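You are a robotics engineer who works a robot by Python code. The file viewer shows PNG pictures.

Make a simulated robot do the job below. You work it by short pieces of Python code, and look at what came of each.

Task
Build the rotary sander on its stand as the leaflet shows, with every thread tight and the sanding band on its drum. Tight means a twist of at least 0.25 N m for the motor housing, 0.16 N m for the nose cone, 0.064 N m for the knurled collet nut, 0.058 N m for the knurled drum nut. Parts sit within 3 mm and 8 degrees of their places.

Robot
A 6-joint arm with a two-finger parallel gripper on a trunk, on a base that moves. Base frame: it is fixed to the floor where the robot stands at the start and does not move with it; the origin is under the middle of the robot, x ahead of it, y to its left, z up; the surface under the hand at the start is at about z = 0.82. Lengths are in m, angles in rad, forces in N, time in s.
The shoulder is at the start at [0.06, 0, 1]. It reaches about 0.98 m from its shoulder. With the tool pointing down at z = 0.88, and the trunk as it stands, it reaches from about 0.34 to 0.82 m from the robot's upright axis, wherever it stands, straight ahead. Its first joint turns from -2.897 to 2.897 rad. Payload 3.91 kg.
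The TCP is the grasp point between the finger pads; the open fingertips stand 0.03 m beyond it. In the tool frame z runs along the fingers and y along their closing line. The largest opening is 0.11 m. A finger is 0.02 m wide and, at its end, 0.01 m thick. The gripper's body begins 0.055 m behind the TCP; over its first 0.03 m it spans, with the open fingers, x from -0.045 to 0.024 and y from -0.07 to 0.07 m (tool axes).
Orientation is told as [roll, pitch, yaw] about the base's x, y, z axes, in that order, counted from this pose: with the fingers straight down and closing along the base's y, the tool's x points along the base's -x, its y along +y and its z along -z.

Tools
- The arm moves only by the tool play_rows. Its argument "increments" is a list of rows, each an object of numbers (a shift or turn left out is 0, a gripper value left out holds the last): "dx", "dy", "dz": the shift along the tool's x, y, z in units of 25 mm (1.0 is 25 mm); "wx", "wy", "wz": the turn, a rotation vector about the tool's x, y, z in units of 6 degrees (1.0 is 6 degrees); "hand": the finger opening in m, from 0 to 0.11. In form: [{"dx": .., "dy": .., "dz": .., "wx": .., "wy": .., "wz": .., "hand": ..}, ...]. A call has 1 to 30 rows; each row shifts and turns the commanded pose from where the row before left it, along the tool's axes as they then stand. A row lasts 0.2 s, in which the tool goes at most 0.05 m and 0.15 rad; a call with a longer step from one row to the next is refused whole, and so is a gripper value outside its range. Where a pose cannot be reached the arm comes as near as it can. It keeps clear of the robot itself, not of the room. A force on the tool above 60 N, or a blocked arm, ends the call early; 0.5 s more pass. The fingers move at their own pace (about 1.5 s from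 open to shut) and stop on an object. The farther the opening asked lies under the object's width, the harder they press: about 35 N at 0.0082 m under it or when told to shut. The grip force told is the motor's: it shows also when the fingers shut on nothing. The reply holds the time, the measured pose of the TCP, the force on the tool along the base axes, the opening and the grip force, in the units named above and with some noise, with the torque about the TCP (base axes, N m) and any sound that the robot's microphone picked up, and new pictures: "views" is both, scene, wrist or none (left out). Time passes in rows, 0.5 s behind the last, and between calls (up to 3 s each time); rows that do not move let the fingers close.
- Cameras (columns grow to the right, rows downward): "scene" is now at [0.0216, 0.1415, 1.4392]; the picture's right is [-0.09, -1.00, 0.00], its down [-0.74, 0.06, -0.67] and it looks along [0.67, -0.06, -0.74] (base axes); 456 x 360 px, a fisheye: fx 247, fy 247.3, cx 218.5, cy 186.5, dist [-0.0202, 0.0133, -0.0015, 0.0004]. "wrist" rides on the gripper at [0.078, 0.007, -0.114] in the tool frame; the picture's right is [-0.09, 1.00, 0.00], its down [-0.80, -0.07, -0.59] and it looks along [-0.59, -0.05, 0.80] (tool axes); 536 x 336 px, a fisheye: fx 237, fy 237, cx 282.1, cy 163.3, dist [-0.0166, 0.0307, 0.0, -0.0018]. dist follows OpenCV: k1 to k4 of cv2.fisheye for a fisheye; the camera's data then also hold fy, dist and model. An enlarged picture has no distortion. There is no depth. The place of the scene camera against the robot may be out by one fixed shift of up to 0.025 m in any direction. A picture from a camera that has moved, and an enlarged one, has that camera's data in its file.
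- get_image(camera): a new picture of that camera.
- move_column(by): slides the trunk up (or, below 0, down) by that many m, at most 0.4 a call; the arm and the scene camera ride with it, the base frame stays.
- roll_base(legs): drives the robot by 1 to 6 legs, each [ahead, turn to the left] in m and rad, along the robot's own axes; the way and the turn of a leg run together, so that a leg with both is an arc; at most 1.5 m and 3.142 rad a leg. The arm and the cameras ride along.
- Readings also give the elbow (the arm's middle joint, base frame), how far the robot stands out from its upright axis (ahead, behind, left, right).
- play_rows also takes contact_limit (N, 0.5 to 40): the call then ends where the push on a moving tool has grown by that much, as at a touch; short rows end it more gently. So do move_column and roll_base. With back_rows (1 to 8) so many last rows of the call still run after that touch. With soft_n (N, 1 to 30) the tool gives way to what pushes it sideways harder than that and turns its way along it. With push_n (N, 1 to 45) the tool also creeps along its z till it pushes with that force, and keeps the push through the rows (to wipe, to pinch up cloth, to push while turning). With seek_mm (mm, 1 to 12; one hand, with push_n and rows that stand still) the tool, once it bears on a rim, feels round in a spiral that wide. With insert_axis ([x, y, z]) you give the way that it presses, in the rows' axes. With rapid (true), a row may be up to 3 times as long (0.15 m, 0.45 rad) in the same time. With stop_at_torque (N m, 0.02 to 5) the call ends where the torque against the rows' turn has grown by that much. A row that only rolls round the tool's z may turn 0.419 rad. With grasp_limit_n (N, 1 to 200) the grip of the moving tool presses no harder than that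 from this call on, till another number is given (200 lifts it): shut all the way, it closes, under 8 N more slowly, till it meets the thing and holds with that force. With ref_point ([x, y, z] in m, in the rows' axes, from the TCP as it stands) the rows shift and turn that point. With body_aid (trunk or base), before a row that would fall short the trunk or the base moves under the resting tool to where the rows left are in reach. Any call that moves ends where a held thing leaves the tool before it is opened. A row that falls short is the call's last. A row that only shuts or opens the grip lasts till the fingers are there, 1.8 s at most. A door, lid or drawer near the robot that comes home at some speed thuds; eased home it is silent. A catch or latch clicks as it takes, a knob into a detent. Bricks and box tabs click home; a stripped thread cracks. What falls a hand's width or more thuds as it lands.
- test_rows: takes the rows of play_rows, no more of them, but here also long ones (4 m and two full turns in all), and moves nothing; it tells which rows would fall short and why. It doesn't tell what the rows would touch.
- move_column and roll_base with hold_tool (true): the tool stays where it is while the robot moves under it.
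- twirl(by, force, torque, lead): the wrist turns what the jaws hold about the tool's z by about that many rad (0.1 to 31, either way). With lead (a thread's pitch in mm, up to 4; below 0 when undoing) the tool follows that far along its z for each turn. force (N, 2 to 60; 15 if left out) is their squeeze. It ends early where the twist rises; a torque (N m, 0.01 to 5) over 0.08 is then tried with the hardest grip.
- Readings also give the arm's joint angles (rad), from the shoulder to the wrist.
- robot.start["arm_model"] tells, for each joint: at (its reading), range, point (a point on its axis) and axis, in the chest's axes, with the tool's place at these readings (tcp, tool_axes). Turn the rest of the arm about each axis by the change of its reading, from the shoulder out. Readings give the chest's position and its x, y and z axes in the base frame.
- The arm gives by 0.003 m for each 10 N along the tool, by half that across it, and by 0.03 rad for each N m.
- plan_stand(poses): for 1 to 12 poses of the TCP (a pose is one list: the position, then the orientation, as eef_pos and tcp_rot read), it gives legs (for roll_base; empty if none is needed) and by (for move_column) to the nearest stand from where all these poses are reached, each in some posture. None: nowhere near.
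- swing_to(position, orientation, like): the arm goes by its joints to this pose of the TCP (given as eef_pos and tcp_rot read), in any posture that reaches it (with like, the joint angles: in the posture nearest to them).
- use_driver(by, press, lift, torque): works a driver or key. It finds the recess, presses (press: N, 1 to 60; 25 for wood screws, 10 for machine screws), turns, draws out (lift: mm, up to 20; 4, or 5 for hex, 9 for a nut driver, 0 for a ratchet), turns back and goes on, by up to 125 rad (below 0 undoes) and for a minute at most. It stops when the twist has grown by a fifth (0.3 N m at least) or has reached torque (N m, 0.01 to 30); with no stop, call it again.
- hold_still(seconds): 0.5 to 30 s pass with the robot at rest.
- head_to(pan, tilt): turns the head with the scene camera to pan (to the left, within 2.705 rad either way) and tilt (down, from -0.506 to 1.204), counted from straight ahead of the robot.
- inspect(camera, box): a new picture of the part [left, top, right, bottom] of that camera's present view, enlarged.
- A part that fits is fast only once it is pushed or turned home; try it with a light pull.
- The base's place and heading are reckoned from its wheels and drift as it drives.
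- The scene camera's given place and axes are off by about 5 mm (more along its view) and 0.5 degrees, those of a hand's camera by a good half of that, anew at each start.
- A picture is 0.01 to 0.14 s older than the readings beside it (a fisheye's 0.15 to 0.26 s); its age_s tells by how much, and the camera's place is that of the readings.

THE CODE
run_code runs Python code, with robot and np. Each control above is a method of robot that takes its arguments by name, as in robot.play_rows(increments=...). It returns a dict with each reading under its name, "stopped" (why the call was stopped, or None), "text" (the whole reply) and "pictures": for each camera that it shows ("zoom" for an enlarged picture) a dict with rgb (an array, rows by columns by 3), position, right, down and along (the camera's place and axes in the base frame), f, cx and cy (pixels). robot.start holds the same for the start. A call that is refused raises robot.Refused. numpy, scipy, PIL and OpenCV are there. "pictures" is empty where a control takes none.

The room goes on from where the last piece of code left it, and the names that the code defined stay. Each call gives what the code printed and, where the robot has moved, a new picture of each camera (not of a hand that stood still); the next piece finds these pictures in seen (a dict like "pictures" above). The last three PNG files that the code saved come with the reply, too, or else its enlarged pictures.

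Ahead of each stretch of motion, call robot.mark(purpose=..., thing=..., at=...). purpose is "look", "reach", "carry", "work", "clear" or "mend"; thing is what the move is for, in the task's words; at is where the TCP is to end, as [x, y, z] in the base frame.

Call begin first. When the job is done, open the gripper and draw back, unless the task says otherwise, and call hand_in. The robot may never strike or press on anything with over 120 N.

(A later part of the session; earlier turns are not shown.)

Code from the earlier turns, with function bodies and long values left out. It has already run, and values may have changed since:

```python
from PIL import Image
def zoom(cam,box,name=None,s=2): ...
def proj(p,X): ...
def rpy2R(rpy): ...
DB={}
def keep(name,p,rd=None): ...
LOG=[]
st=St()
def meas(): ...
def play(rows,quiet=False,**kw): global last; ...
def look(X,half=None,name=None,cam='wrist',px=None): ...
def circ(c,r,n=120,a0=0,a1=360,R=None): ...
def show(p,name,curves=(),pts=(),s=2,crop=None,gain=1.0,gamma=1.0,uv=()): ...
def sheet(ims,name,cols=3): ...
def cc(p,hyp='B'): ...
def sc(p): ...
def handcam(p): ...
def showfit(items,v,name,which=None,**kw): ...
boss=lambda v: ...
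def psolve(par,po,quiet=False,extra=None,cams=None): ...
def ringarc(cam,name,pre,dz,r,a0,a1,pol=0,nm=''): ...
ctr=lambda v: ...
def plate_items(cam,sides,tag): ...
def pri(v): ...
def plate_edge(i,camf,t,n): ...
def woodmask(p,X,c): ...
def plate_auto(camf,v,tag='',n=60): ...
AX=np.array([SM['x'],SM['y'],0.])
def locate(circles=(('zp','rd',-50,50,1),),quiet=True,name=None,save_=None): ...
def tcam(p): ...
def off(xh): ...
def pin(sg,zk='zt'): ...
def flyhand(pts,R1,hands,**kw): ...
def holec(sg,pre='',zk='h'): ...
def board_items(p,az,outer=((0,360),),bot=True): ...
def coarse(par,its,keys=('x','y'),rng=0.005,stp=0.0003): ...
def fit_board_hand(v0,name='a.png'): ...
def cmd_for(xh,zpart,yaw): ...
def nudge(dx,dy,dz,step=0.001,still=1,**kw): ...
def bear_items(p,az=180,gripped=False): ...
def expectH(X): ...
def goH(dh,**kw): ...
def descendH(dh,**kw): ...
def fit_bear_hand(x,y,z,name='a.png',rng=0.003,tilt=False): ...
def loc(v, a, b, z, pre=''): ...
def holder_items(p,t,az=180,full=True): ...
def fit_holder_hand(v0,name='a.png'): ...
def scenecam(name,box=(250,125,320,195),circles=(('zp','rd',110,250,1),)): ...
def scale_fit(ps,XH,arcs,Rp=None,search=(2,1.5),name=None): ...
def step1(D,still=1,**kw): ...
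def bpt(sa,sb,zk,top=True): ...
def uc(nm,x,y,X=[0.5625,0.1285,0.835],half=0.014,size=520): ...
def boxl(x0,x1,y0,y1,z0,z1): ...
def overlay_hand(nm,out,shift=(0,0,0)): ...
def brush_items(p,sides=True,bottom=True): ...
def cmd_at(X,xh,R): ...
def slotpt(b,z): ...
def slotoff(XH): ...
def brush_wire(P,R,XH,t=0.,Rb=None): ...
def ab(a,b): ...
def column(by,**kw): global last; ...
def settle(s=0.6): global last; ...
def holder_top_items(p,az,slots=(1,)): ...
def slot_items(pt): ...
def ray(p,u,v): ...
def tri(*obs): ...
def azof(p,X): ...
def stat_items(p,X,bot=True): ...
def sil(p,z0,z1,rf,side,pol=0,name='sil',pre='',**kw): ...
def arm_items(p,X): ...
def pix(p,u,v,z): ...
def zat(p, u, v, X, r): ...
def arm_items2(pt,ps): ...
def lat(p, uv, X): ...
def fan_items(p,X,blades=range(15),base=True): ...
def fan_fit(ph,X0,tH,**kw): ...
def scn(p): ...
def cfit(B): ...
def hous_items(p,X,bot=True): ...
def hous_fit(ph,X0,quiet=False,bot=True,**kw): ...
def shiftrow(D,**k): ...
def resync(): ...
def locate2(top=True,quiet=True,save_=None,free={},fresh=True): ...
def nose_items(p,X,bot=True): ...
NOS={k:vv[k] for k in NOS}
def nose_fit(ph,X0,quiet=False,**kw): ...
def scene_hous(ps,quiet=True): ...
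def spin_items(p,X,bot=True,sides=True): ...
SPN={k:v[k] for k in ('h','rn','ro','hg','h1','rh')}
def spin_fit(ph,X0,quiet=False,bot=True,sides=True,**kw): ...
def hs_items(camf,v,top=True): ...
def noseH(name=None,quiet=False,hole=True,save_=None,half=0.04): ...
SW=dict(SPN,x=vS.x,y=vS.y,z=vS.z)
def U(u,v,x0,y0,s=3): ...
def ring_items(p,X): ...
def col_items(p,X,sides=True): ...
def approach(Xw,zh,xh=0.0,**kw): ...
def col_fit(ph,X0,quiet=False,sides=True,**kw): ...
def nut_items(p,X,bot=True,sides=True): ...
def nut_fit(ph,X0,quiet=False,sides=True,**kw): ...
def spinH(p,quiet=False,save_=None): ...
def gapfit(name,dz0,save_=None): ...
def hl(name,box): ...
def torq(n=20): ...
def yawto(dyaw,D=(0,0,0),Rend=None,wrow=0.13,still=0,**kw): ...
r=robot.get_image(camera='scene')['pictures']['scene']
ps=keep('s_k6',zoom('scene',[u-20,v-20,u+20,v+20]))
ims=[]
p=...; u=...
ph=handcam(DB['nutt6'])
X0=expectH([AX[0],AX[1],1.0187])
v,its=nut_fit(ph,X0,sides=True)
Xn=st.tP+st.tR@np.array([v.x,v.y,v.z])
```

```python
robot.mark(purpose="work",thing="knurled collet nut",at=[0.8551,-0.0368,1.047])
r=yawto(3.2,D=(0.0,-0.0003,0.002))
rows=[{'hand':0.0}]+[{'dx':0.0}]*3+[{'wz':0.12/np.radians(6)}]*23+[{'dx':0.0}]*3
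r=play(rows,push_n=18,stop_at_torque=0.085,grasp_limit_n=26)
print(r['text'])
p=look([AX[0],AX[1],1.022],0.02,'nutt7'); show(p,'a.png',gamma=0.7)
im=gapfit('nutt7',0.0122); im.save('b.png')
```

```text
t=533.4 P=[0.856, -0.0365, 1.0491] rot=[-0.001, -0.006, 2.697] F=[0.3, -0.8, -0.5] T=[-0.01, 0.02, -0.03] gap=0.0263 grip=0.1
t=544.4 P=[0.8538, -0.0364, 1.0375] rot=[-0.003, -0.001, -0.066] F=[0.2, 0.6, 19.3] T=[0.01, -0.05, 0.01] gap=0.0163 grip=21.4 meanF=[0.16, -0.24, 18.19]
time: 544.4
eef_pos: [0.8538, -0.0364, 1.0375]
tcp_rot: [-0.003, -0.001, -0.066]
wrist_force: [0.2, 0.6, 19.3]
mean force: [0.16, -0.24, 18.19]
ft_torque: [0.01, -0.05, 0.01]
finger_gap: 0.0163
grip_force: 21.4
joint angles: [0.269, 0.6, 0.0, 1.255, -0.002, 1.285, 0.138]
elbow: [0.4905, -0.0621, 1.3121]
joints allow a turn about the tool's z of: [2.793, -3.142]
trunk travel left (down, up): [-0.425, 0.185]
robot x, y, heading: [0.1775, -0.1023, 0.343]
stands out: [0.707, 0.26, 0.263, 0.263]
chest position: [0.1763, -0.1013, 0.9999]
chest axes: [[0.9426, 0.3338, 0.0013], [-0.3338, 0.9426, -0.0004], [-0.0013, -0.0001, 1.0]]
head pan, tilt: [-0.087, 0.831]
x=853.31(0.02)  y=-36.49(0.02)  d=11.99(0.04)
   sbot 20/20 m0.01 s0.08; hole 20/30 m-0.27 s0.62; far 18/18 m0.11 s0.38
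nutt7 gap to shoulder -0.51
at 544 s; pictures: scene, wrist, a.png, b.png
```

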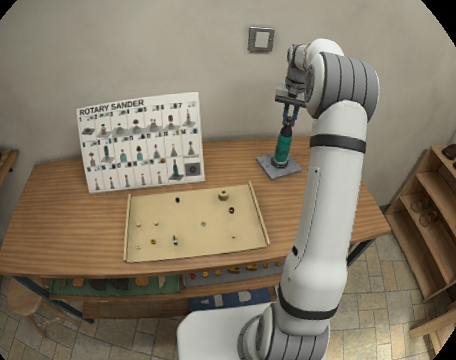

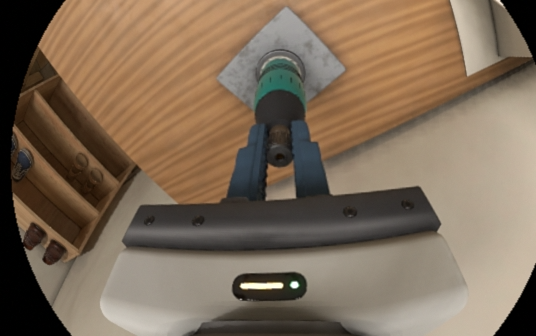

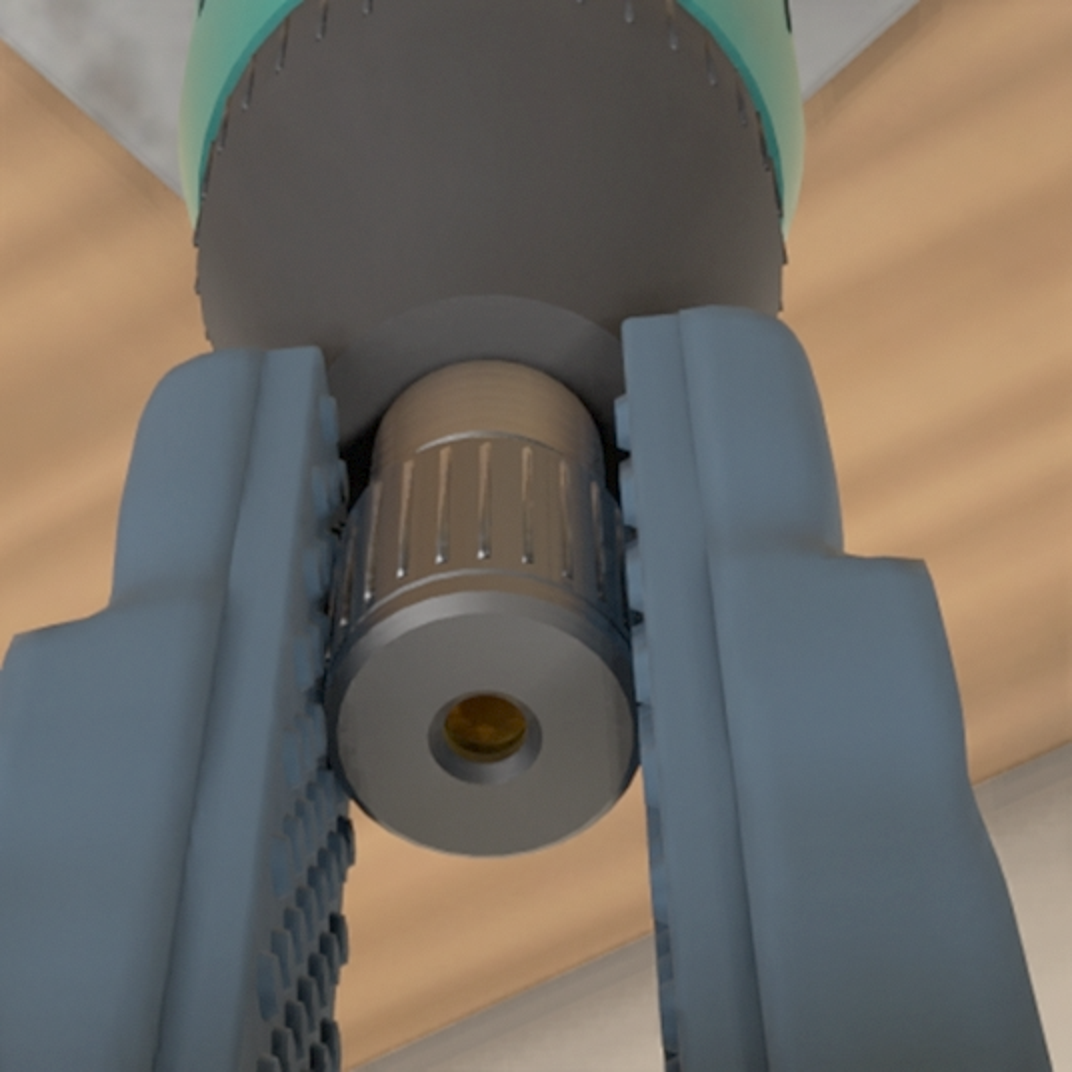

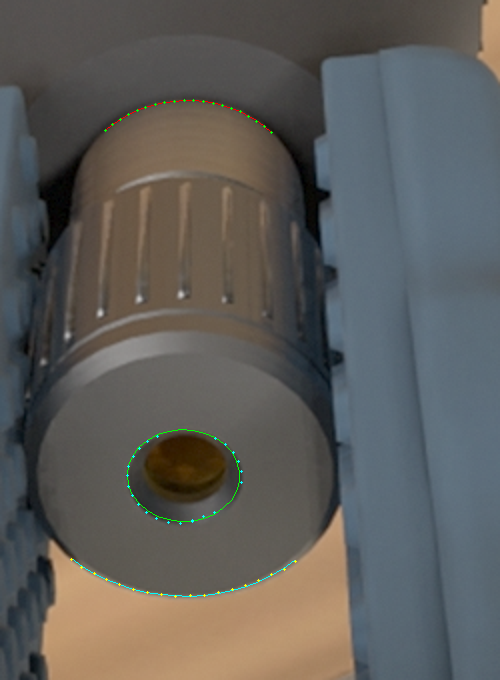

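```python
for k in ['L1','L2','L3','L4','L5']: print(k,DB[k]['position'],DB[k]['f'],DB[k]['rgb'].shape)
p=zoom('scene',[88,168,126,194]); a=show(p,None,s=3,crop=(60,120,456,400)); a.save('a.png')
p=zoom('scene',[160,152,198,186]); a=show(p,None,s=4,crop=(80,20,320,260)); a.save('b.png')
r=robot.get_image(camera='scene')['pictures']['scene']; u,v=proj(r,np.array([AX[0],AX[1],1.02]))
ps=keep('s_k7',zoom('scene',[u-20,v-20,u+20,v+20])); show(ps,'c.png',gamma=0.6)
```

```text
L1 [0.1508 0.04   1.4392] 1239.6 (456, 456, 3)
L2 [0.1508 0.04   1.4392] 1357.1 (456, 456, 3)
L3 [0.1508 0.04   1.4392] 1463.4 (456, 456, 3)
L4 [0.1512 0.0402 1.4392] 1303.6 (456, 456, 3)
L5 [0.1513 0.0402 1.4392] 1701.1 (456, 456, 3)
at 544 s; pictures: a.png, b.png, c.png
```

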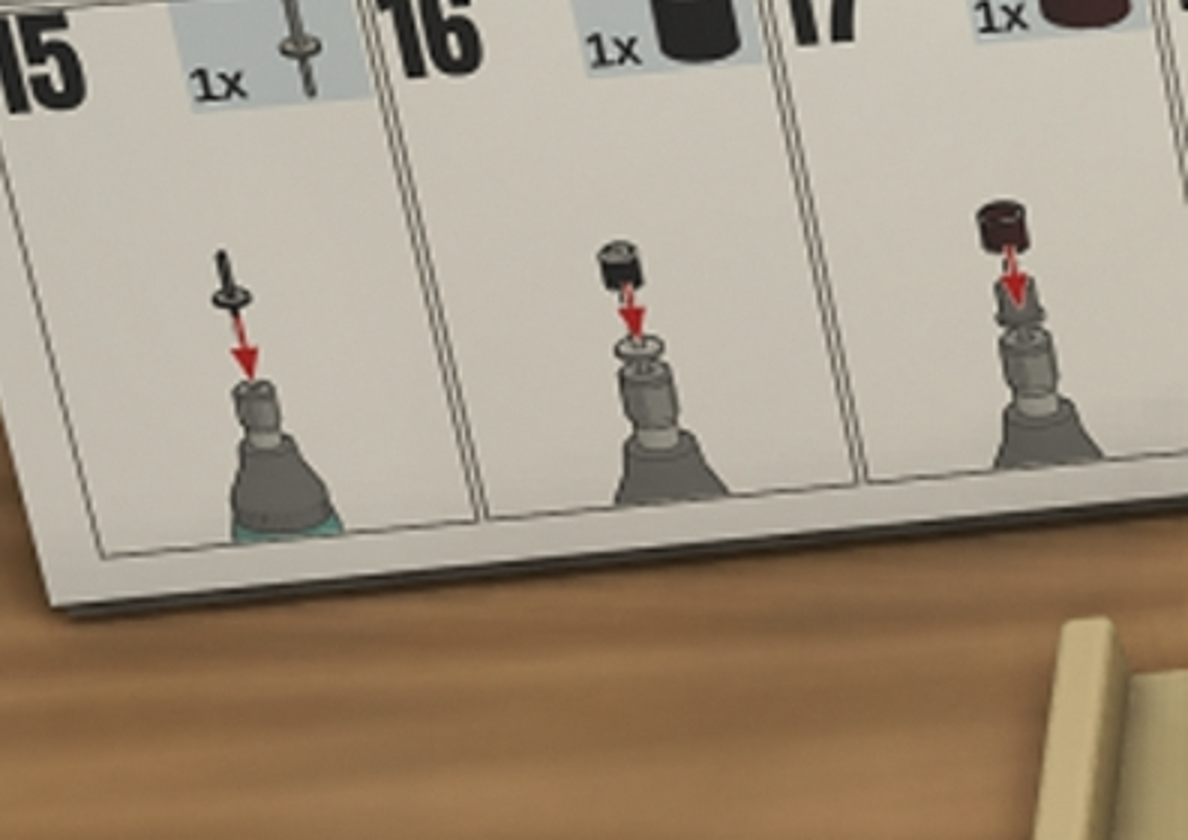

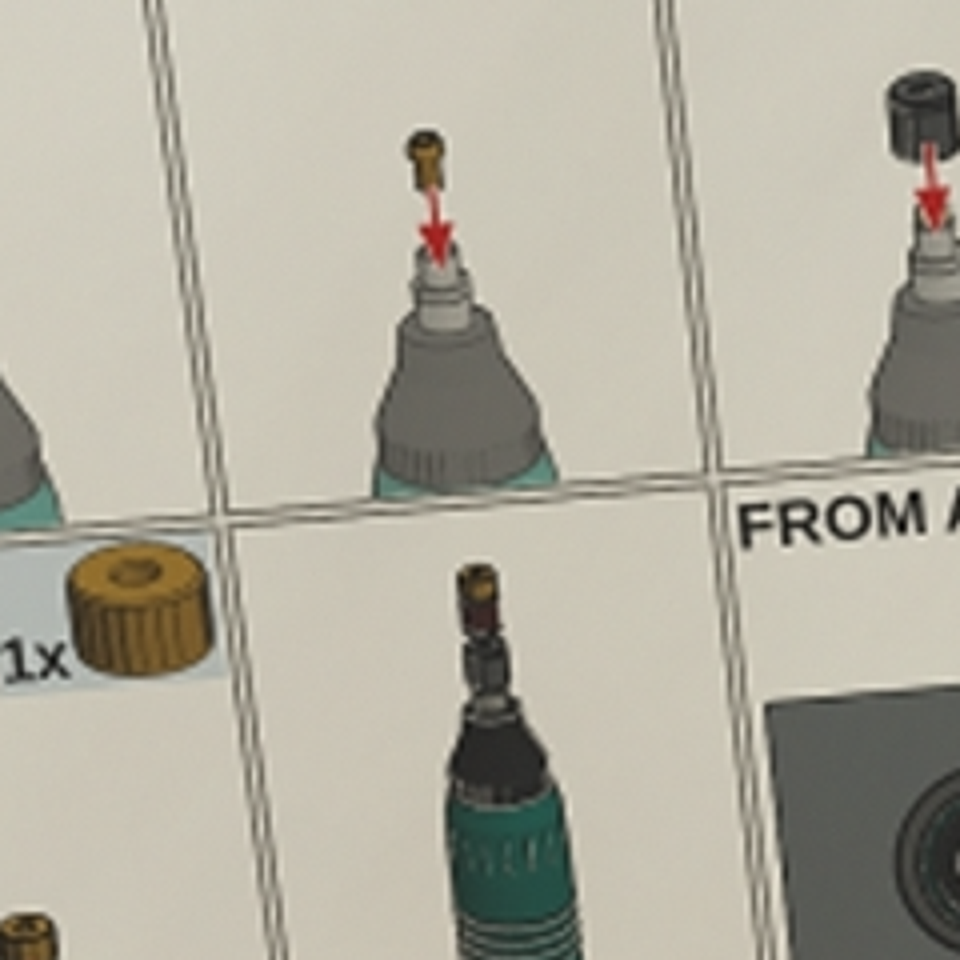

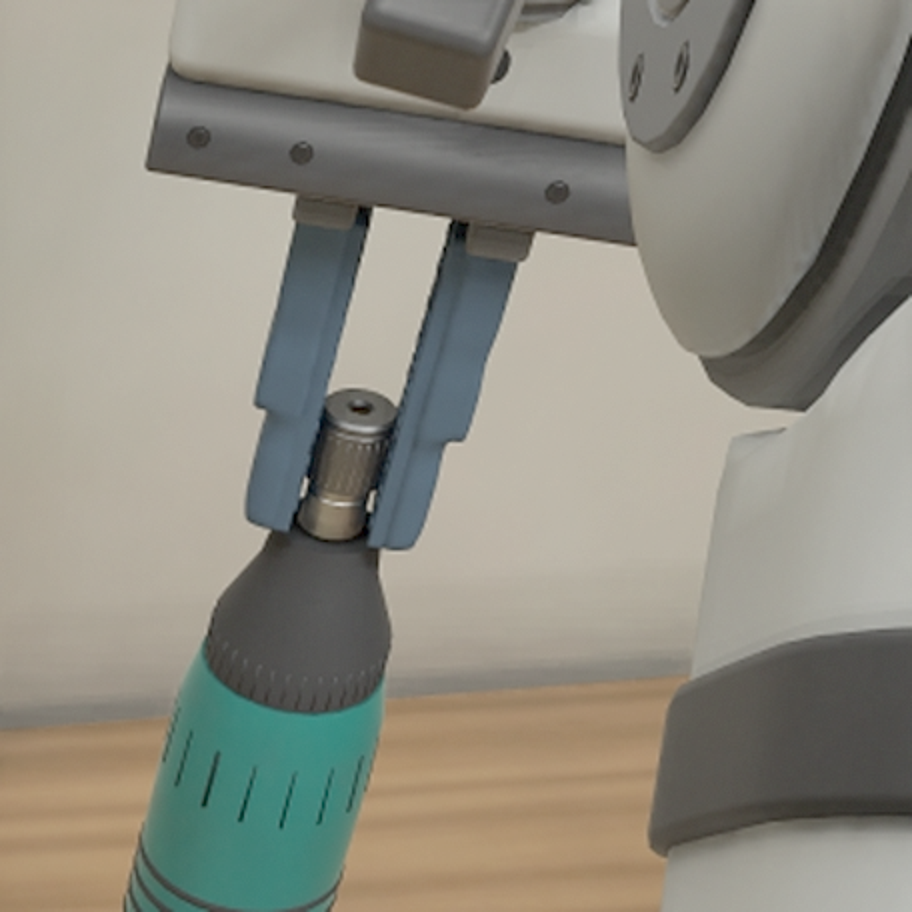

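```python
import cv2
def avgzoom(box,n=4):
    ps=[zoom('scene',box) for _ in range(n)]; p=dict(ps[0]); p['rgb']=np.mean([q['rgb'].astype(float) for q in ps],0).astype(np.uint8); return p
nh=np.array([0.928,0.372,0]); th=np.array([0.372,-0.928,0]); al=np.radians(33); upv=nh*np.sin(al)+np.array([0,0,np.cos(al)]); Nn=np.cross(th,upv); P0=nh*0.724+[0,0,0.82]
def onleaf(p,u,v):
    o,d=ray(p,u,v); t=((P0-o)@Nn)/(d@Nn); return o+d*t
def rect(p,c,w=0.03,h=0.045,res=0.00007):
    a=np.arange(-w/2,w/2,res); b=np.arange(h/2,-h/2,-res); A,B=np.meshgrid(a,b)
    X=c+A[...,None]*th+B[...,None]*upv; q=proj(p,X.reshape(-1,3)).reshape(A.shape+(2,)).astype(np.float32)
    return cv2.remap(p['rgb'],q[...,0],q[...,1],cv2.INTER_CUBIC)
base=robot.get_image(camera='scene')['pictures']['scene']
ims=[]
for (u,v) in [(174,152),(97,185),(111,183),(190,150)]:
    p=avgzoom([u-19,v-19,u+19,v+19]); c=onleaf(p,228,228); a=rect(p,c,0.032,0.06,0.00008)
    a=np.clip((a.astype(float)-30)*1.45,0,255).astype(np.uint8); ims.append(Image.fromarray(a))
sheet(ims,'a.png',4)
```

```text
at 544 s; pictures: a.png
```

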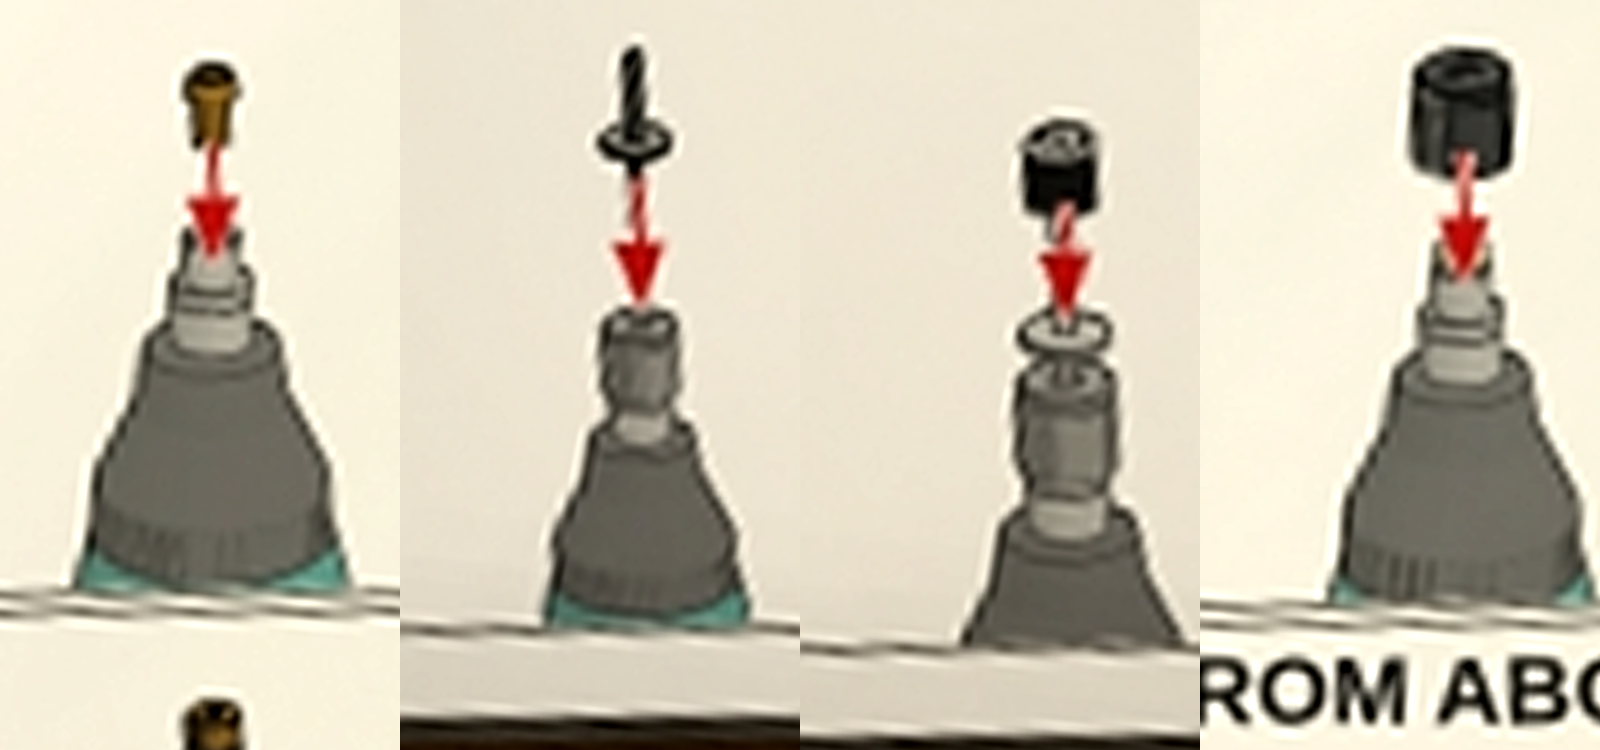

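```python
r=play([{'dz':-0.18},{'dz':-0.18},{'dx':0.0},{'hand':0.025},{'dz':-0.16},{'dz':-0.14},{'dx':0.0},{'dx':0.0},{'dx':0.0}])
p=look([AX[0],AX[1],1.022],0.02,'nutt8'); a=gapfit('nutt8',0.012)
ph=handcam(p); X0=expectH([AX[0],AX[1],1.0175]); print(X0*1000)
v,its=nut_fit(ph,X0,sides=True); showfit(its,v,'a.png')
```

```text
t=546.5 P=[0.8574, -0.0362, 1.0442] rot=[-0.006, 0.002, -0.074] F=[-0.3, -0.7, 0.2] T=[0.02, 0.0, 0.0] gap=0.025 grip=0.0 meanF=[-0.07, -0.35, 0.09]
x=856.62(0.02)  y=-35.86(0.02)  d=12.34(0.04)
   sbot 20/20 m-0.02 s0.18; hole 20/30 m-0.56 s0.38; far 18/18 m0.07 s0.34
nutt8 gap to shoulder -0.16
[ -1.5226  -0.1346 -26.7044]
x=-0.08(0.02)  y=0.40(0.02)
   far 15/18 m-0.23 s0.35; groove 9/18 m-0.34 s0.60; side 8/8 m0.09 s0.22; side 0/8 m-1.21 s0.00; bot 11/20 m-0.70 s0.62
at 547 s; pictures: scene, wrist, a.png
```

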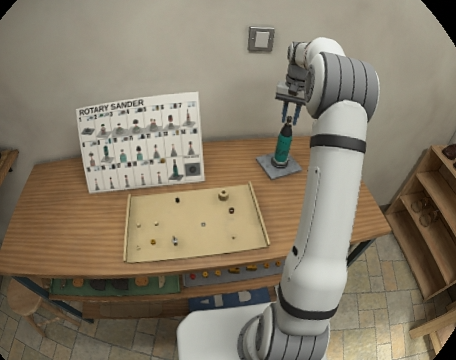

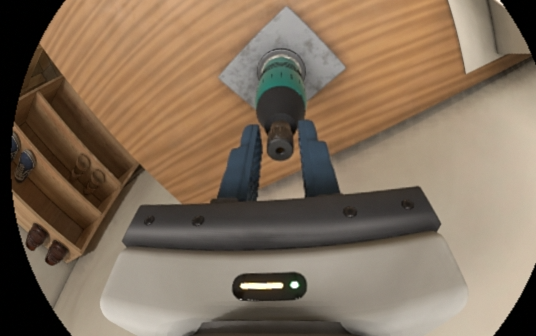

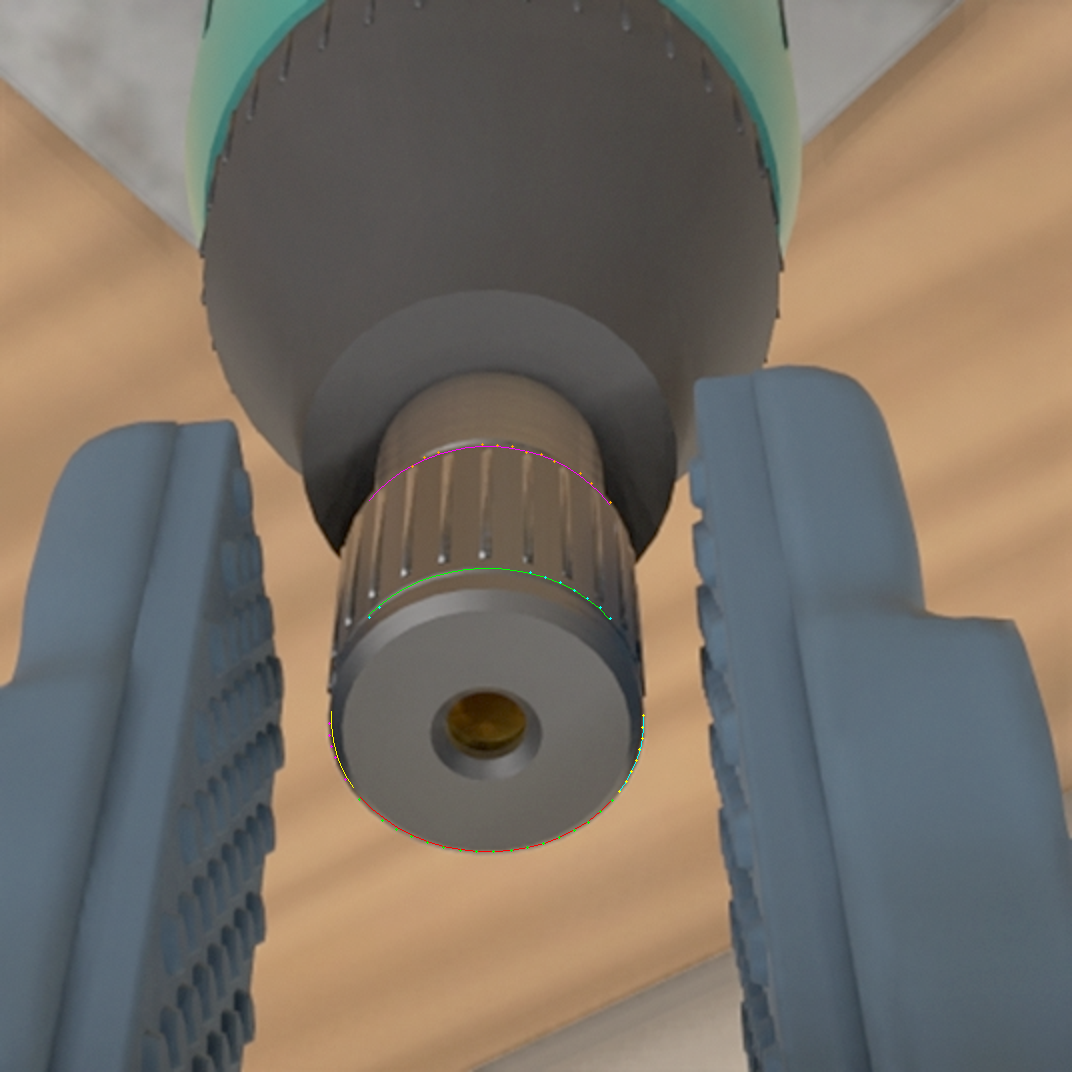

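```python
def scz(name):
    r=robot.get_image(camera='scene')['pictures']['scene']; 
    ps=[zoom('scene',[275,103,315,143]) for _ in range(3)]; p=dict(ps[0]); p['rgb']=np.mean([q['rgb'].astype(float) for q in ps],0).astype(np.uint8); return keep(name,p)
scz('s_k8')
r=robot.twirl(by=11,force=14,torque=0.10,lead=0.5); last=r; LOG.append(r['text']); print(r['text'])
resync(); st.R=rpy2R(last['tcp_rot'])
p=look([AX[0],AX[1],1.022],0.02,'nutt9'); show(p,'a.png',gamma=0.7)
im=gapfit('nutt9',0.0118); scz('s_k9')
sheet([show(DB[k],None,crop=(130,180,230,290),s=6,gamma=0.6) for k in('s_k8','s_k9')],'b.png',2)
```

```text
time: 583.7
eef_pos: [0.8565, -0.0376, 1.0455]
tcp_rot: [-0.011, 0.003, -1.646]
wrist_force: [0.0, 0.2, 0.3]
mean force: [0.24, 0.4, 0.26]
ft_torque: [-0.01, 0.01, 0.02]
finger_gap: 0.026
grip_force: 0.0
joint angles: [0.272, 0.602, 0.0, 1.225, 0.003, 1.325, 1.716]
elbow: [0.4923, -0.0622, 1.3078]
trunk travel left (down, up): [-0.425, 0.185]
robot x, y, heading: [0.1775, -0.1023, 0.343]
stands out: [0.722, 0.26, 0.263, 0.263]
chest position: [0.1788, -0.0995, 1.0]
chest axes: [[0.9426, 0.3338, -0.0002], [-0.3338, 0.9426, 0.0], [0.0002, 0.0001, 1.0]]
head pan, tilt: [-0.087, 0.831]
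fingers rolled: 10.996
strokes: 5
x=856.55(0.02)  y=-37.43(0.02)  d=12.55(0.04)
   sbot 20/20 m0.01 s0.20; hole 30/30 m-0.29 s0.13; far 18/18 m0.06 s0.16
nutt9 gap to shoulder 0.05
at 584 s; pictures: scene, wrist, a.png, b.png
```

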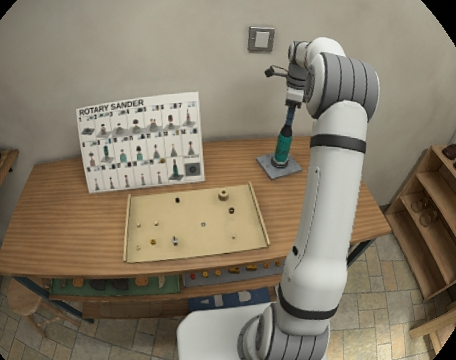

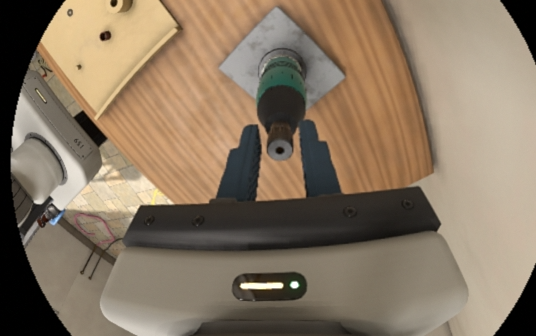

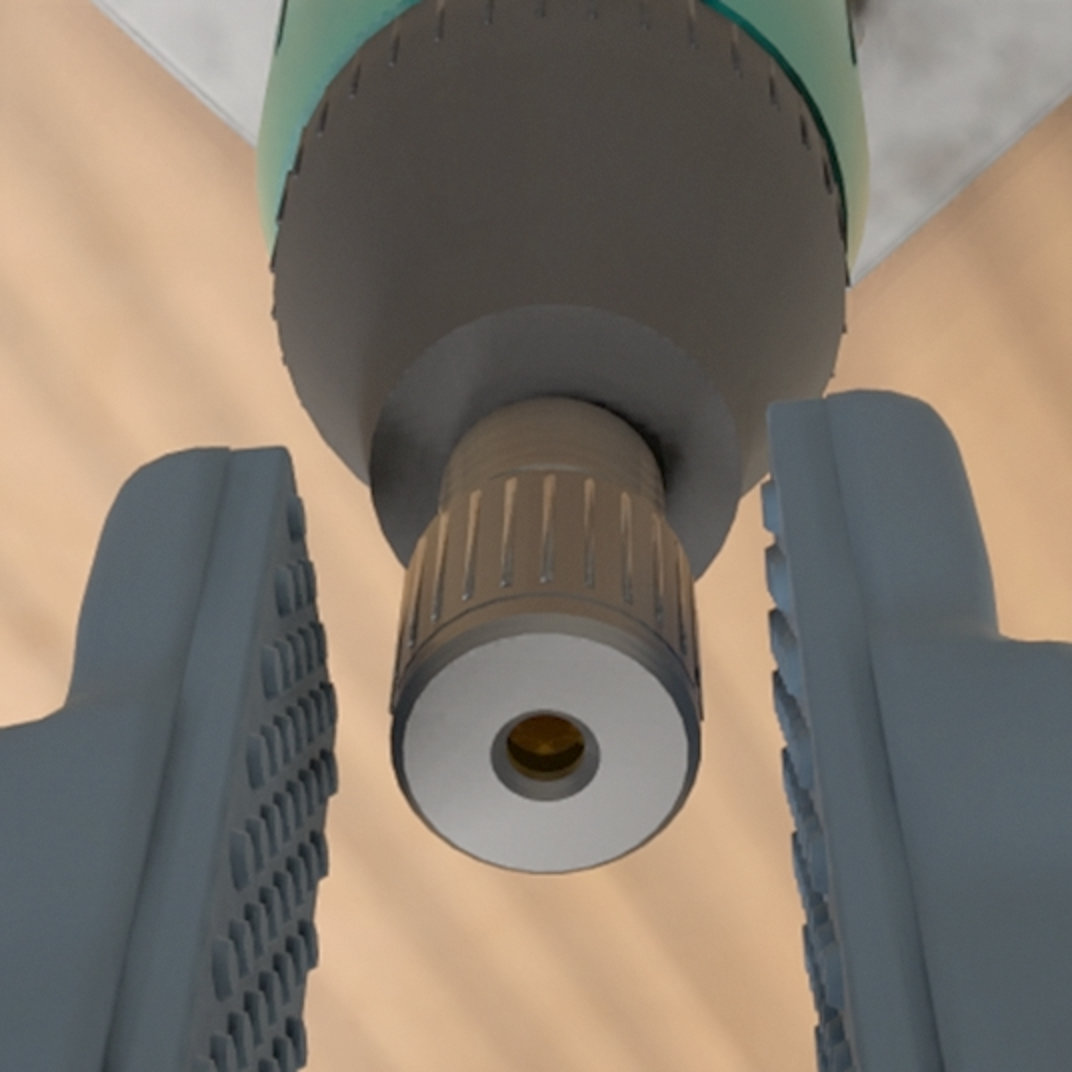

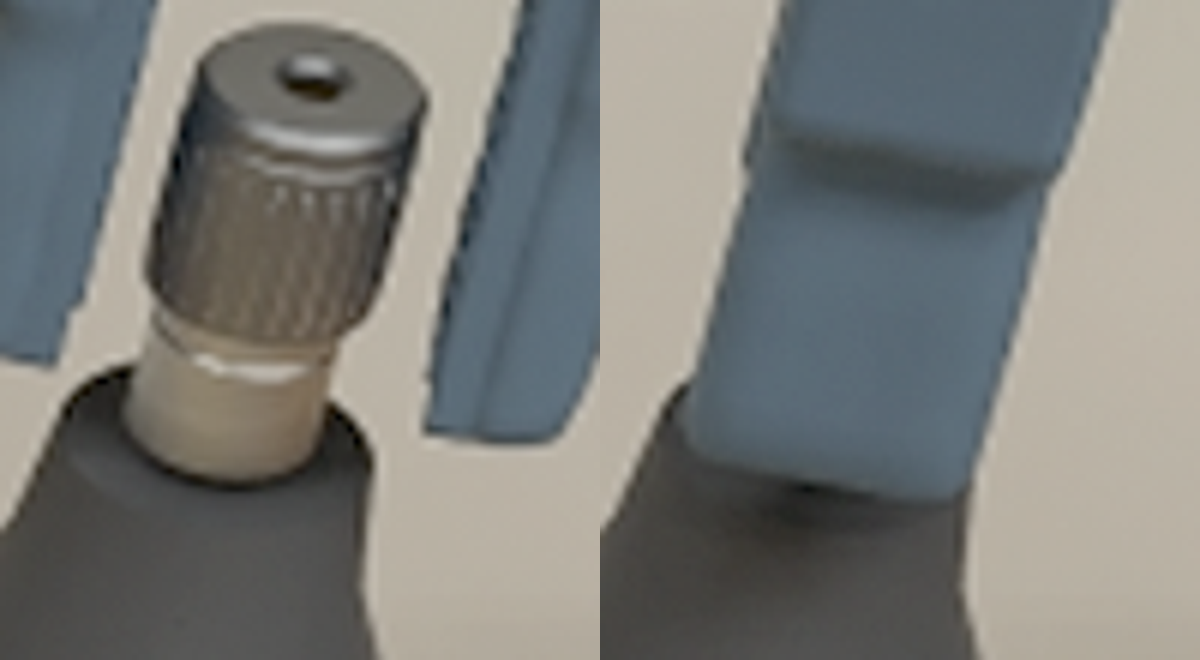

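```python
print([ (i,[l for l in t.split('\n') if 'heard' in l]) for i,t in enumerate(LOG) if 'heard' in t])
ims=[]
for nm in ['s_k6','s_k7','s_k8']:
    p=sc(DB[nm]); u,v=proj(p,np.array([AX[0],AX[1],1.018]))
    cur=[circ([AX[0],AX[1],1.0357],0.0077),circ([AX[0],AX[1],1.0062],0.007),circ([AX[0],AX[1],1.0045],NOS['rt'])]
    ims.append(show(p,None,cur,crop=(u-40,v-70,u+40,v+60),s=6,gamma=0.6))
sheet(ims,'a.png',3); print(NOS)
for k in ['armhold','armhov','h_b','w_board']:
    print(k,DB[k]['eef'])
sheet([show(DB[k],None,s=1,gamma=0.7) for k in ['armhov','armhold','armhov2','armrel','fanrel','be2rel']],'b.png',3)
```

```text
[(113, ['heard: snap'])]
{'h': np.float64(0.03699716029673391), 'ri': np.float64(0.0044547749201880645), 'rt': np.float64(0.011769782030012901), 'ro': np.float64(0.02069978842740363)}
armhold [0.6505 0.129  0.956 ]
armhov [0.6508 0.1287 0.988 ]
h_b [ 0.855  -0.0381  1.0027]
w_board [0.4854 0.2572 0.9179]
at 584 s; pictures: a.png, b.png
```

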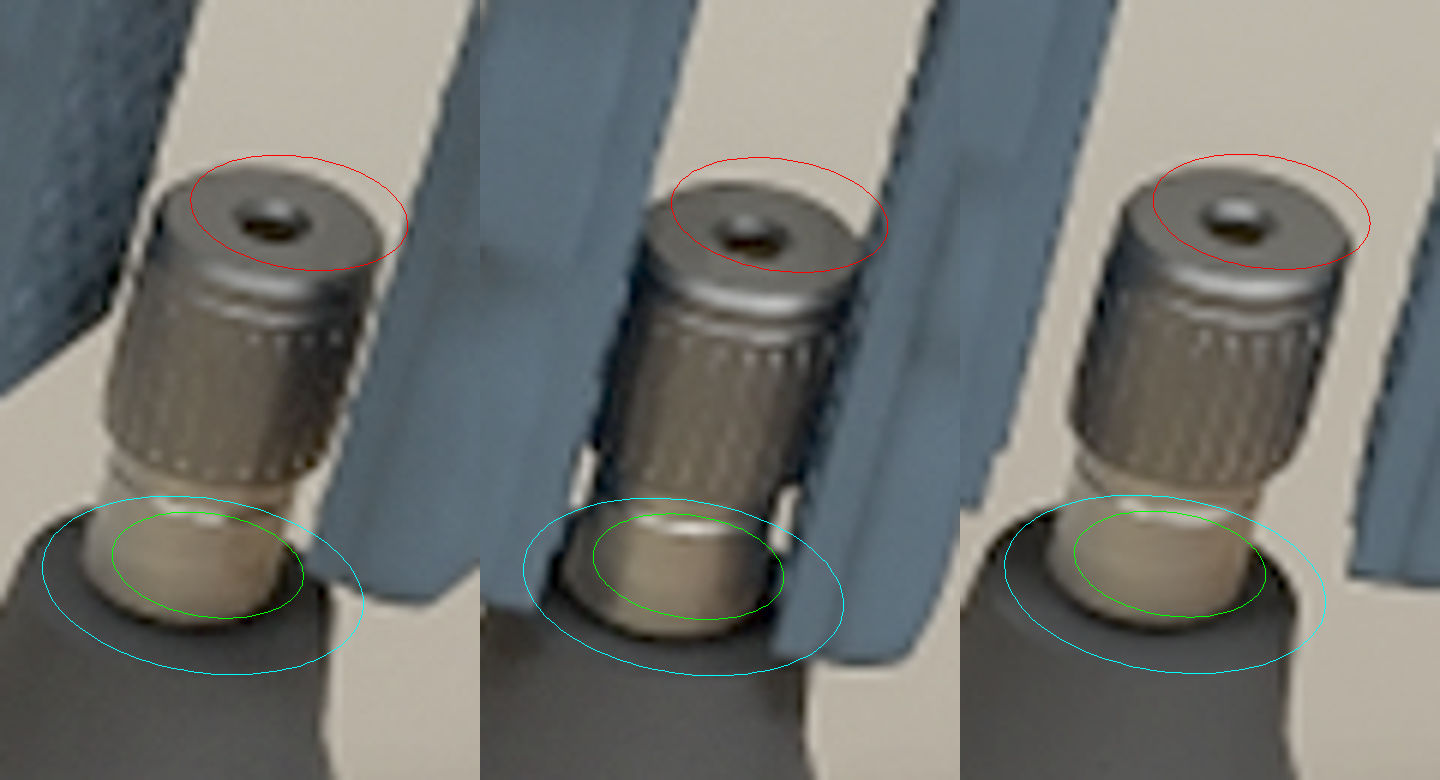

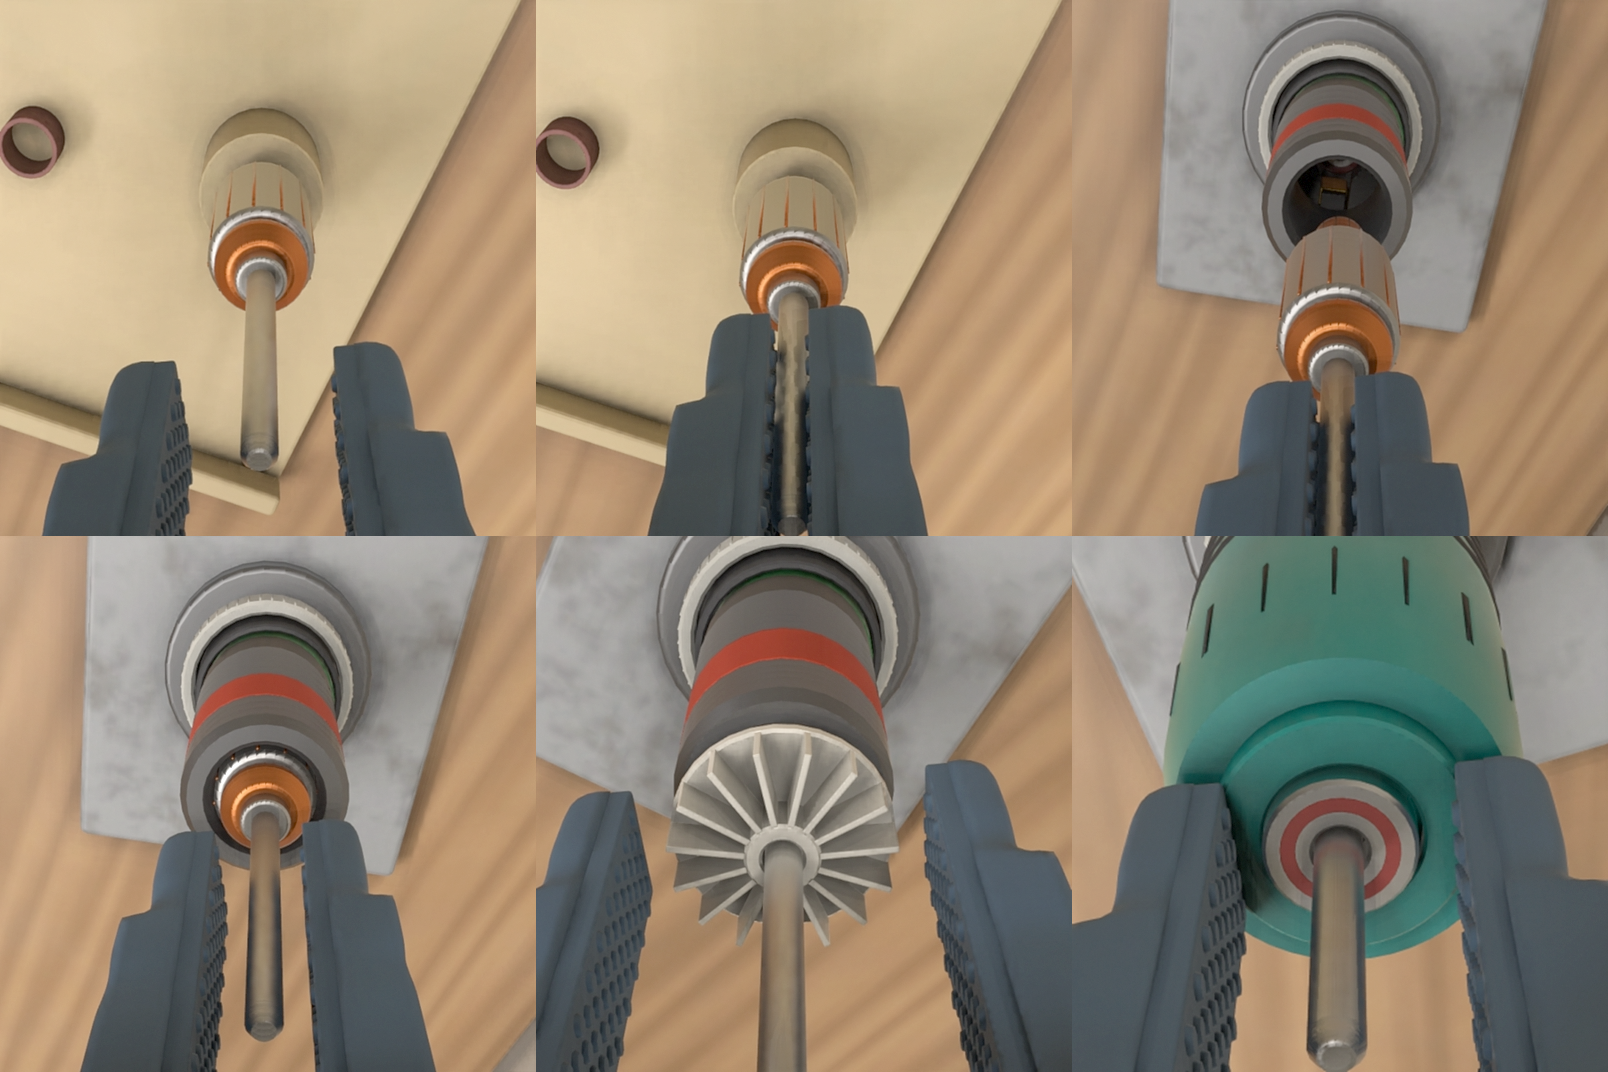

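```python
robot.mark(purpose="work",thing="knurled collet nut",at=[0.8555,-0.0368,1.048])
r=yawto(4.2,D=(-0.0005,0.0005,0.005))
r=play([{'hand':0.0},{'dx':0.0},{'dx':0.0}],grasp_limit_n=200)
rows=[{'dx':0.0}]*9+[{'wz':0.08/np.radians(6)}]*12+[{'dx':0.0}]*1
r=play(rows,push_n=30,stop_at_torque=0.08)
print(r['text'])
p=look([AX[0],AX[1],1.022],0.02,'nutt10'); show(p,'a.png',gamma=0.7)
scz('s_k10'); show(DB['s_k10'],'b.png',crop=(100,150,260,310),s=5,gamma=0.6)
```

```text
t=587.2 P=[0.8566, -0.0358, 1.0509] rot=[-0.003, -0.001, 2.552] F=[1.1, 0.4, -0.1] T=[0.0, -0.01, 0.0] gap=0.026 grip=0.1
t=588.3 P=[0.8576, -0.0361, 1.05] rot=[-0.003, -0.001, 2.552] F=[-0.1, -0.3, 0.1] T=[0.0, 0.02, 0.05] gap=0.016 grip=34.7 meanF=[-0.03, 0.08, -0.11]
t=591.0 P=[0.8575, -0.0366, 1.0374] rot=[-0.006, 0.016, 2.496] F=[-1.4, -0.7, 2.3] T=[-0.03, 0.03, -0.03] gap=0.0154 grip=35.2 STOP:stopped in row 12: the torque grew by the amount asked; the commanded pose is now the measured one
time: 591.0
eef_pos: [0.8575, -0.0366, 1.0374]
tcp_rot: [-0.006, 0.016, 2.496]
wrist_force: [-1.4, -0.7, 2.3]
ft_torque: [-0.03, 0.03, -0.03]
finger_gap: 0.0154
grip_force: 35.2
joint angles: [0.269, 0.595, 0.0, 1.26, -0.005, 1.272, -2.423]
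elbow: [0.4899, -0.0631, 1.311]
joints allow a turn about the tool's z of: [5.411, -0.524]
trunk travel left (down, up): [-0.425, 0.185]
robot x, y, heading: [0.1776, -0.1023, 0.343]
stands out: [0.72, 0.26, 0.263, 0.263]
chest position: [0.1783, -0.0996, 0.9996]
chest axes: [[0.9426, 0.3338, 0.0004], [-0.3338, 0.9426, -0.0001], [-0.0004, 0.0, 1.0]]
head pan, tilt: [-0.087, 0.831]
stopped in row 12: the torque grew by the amount asked; the commanded pose is now the measured one
at 591 s; pictures: scene, wrist, a.png, b.png
```

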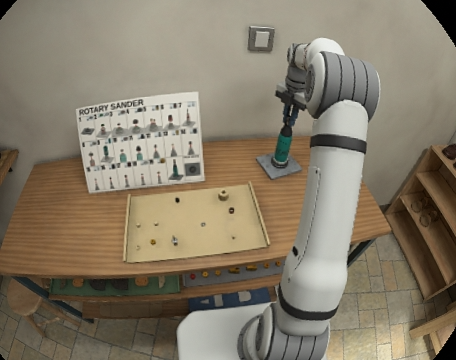

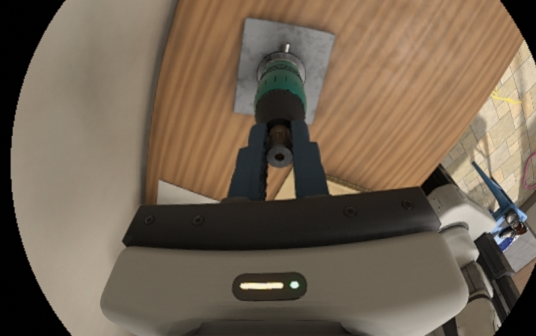

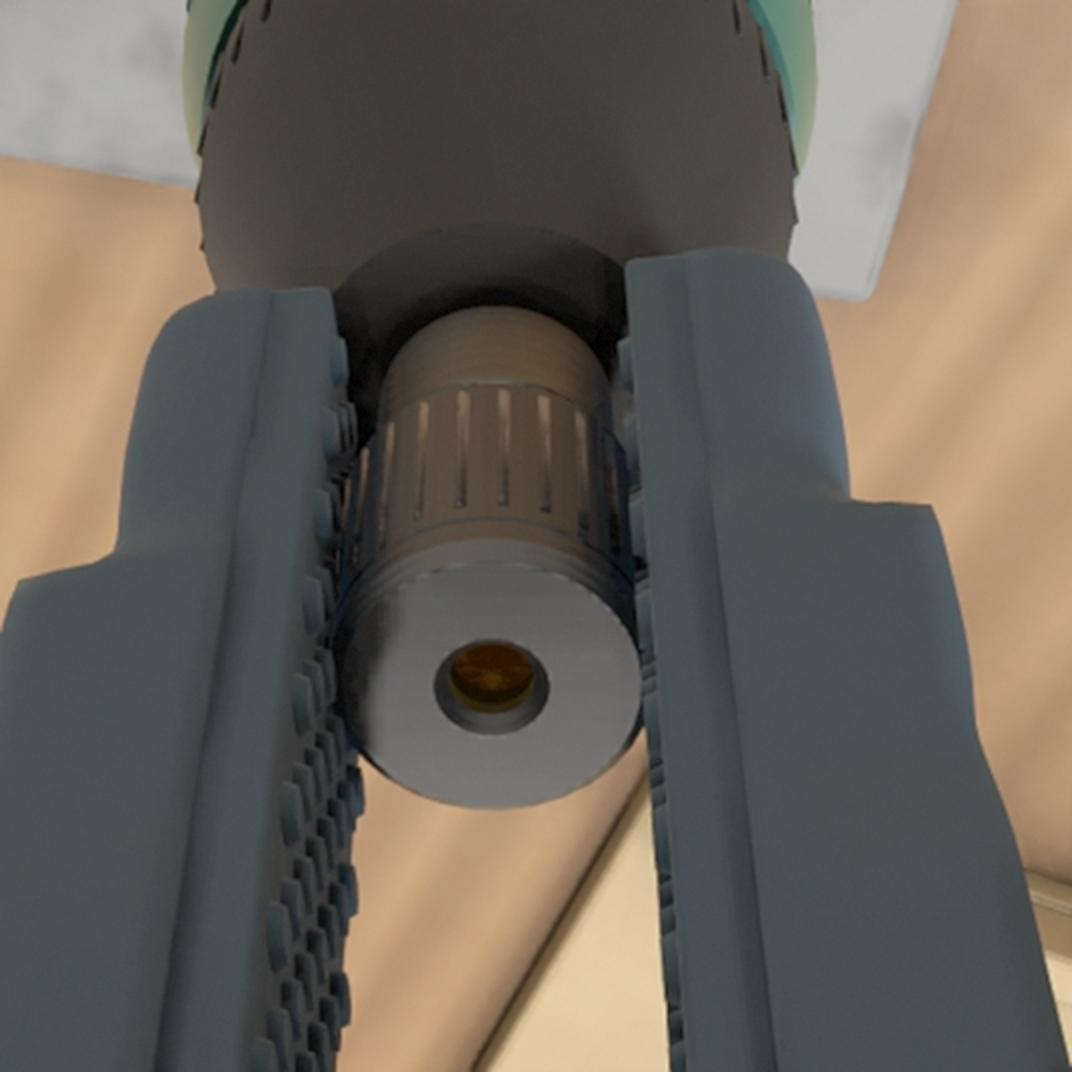

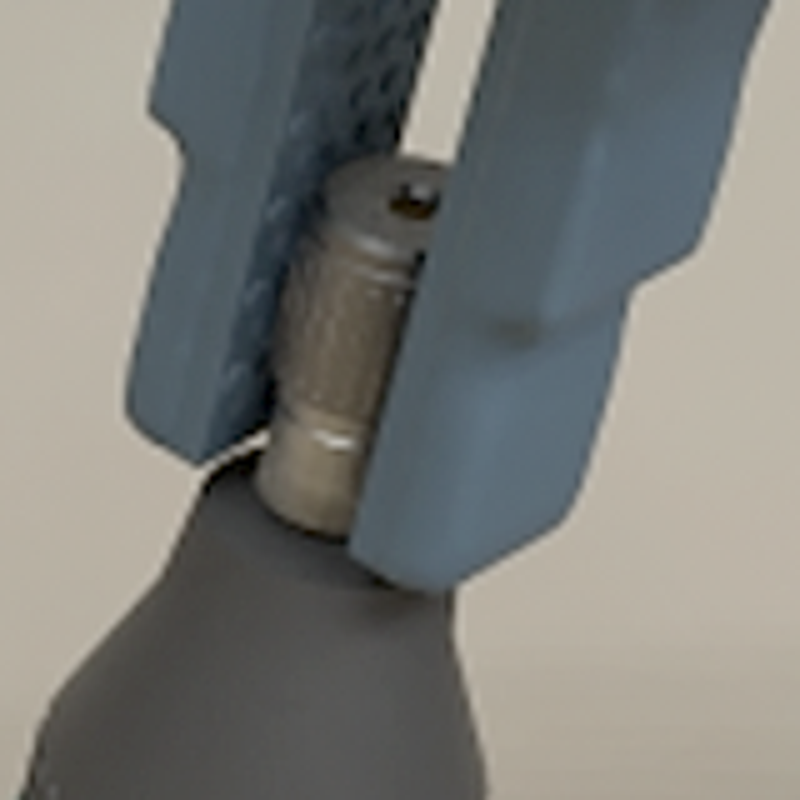

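```python
resync(); st.R=rpy2R(last['tcp_rot'])
v2=noseH(hole=False,save_='a.png')
print('fingertips',st.tP[2]-0.030)
p=sc(DB['s_k10']); H=st.tR
cur=[]
for s in(-1,1):
    q=np.array([[-0.01,s*0.0077,-0.03],[0.01,s*0.0077,-0.03],[0.01,s*0.0177,-0.03],[-0.01,s*0.0177,-0.03],[-0.01,s*0.0077,-0.03]]); cur.append(st.tP+q@H.T)
cur+=[circ([AX[0],AX[1],1.0045],NOS['rt']),circ([AX[0],AX[1],1.0357],0.0077)]
show(p,'b.png',cur,crop=(100,150,260,310),s=5,gamma=0.5)
im=gapfit('nutt10',0.0125)
```

```text
true [ 854.28  -35.79 1037.86] -cmd [-2.22 -0.79  0.46] [  1.3   1.9 -27.2] -meas [-3.22  0.81  0.46] [  1.3   1.9 -27.2] -A [-4.09  1.54  0.83] [  1.9   1.1 -25.9] n 212
ro=20.81(0.04)  x=0.77(0.10)  y=-0.17(0.03)  z=-70.38(0.20)
   top 34/40 m0.03 s0.55; bot 42/42 m0.04 s0.22
by nose: true [ 855.16  -36.64 1037.88] -cmd [-1.34 -1.64  0.48]
fingertips 1.0078841638162463
x=858.10(0.02)  y=-37.01(0.02)  d=12.53(0.05)
   sbot 20/20 m-0.03 s0.35; hole 30/30 m-0.26 s0.42; far 18/18 m0.43 s0.18
nutt10 gap to shoulder 0.03
at 591 s; pictures: a.png, b.png
```

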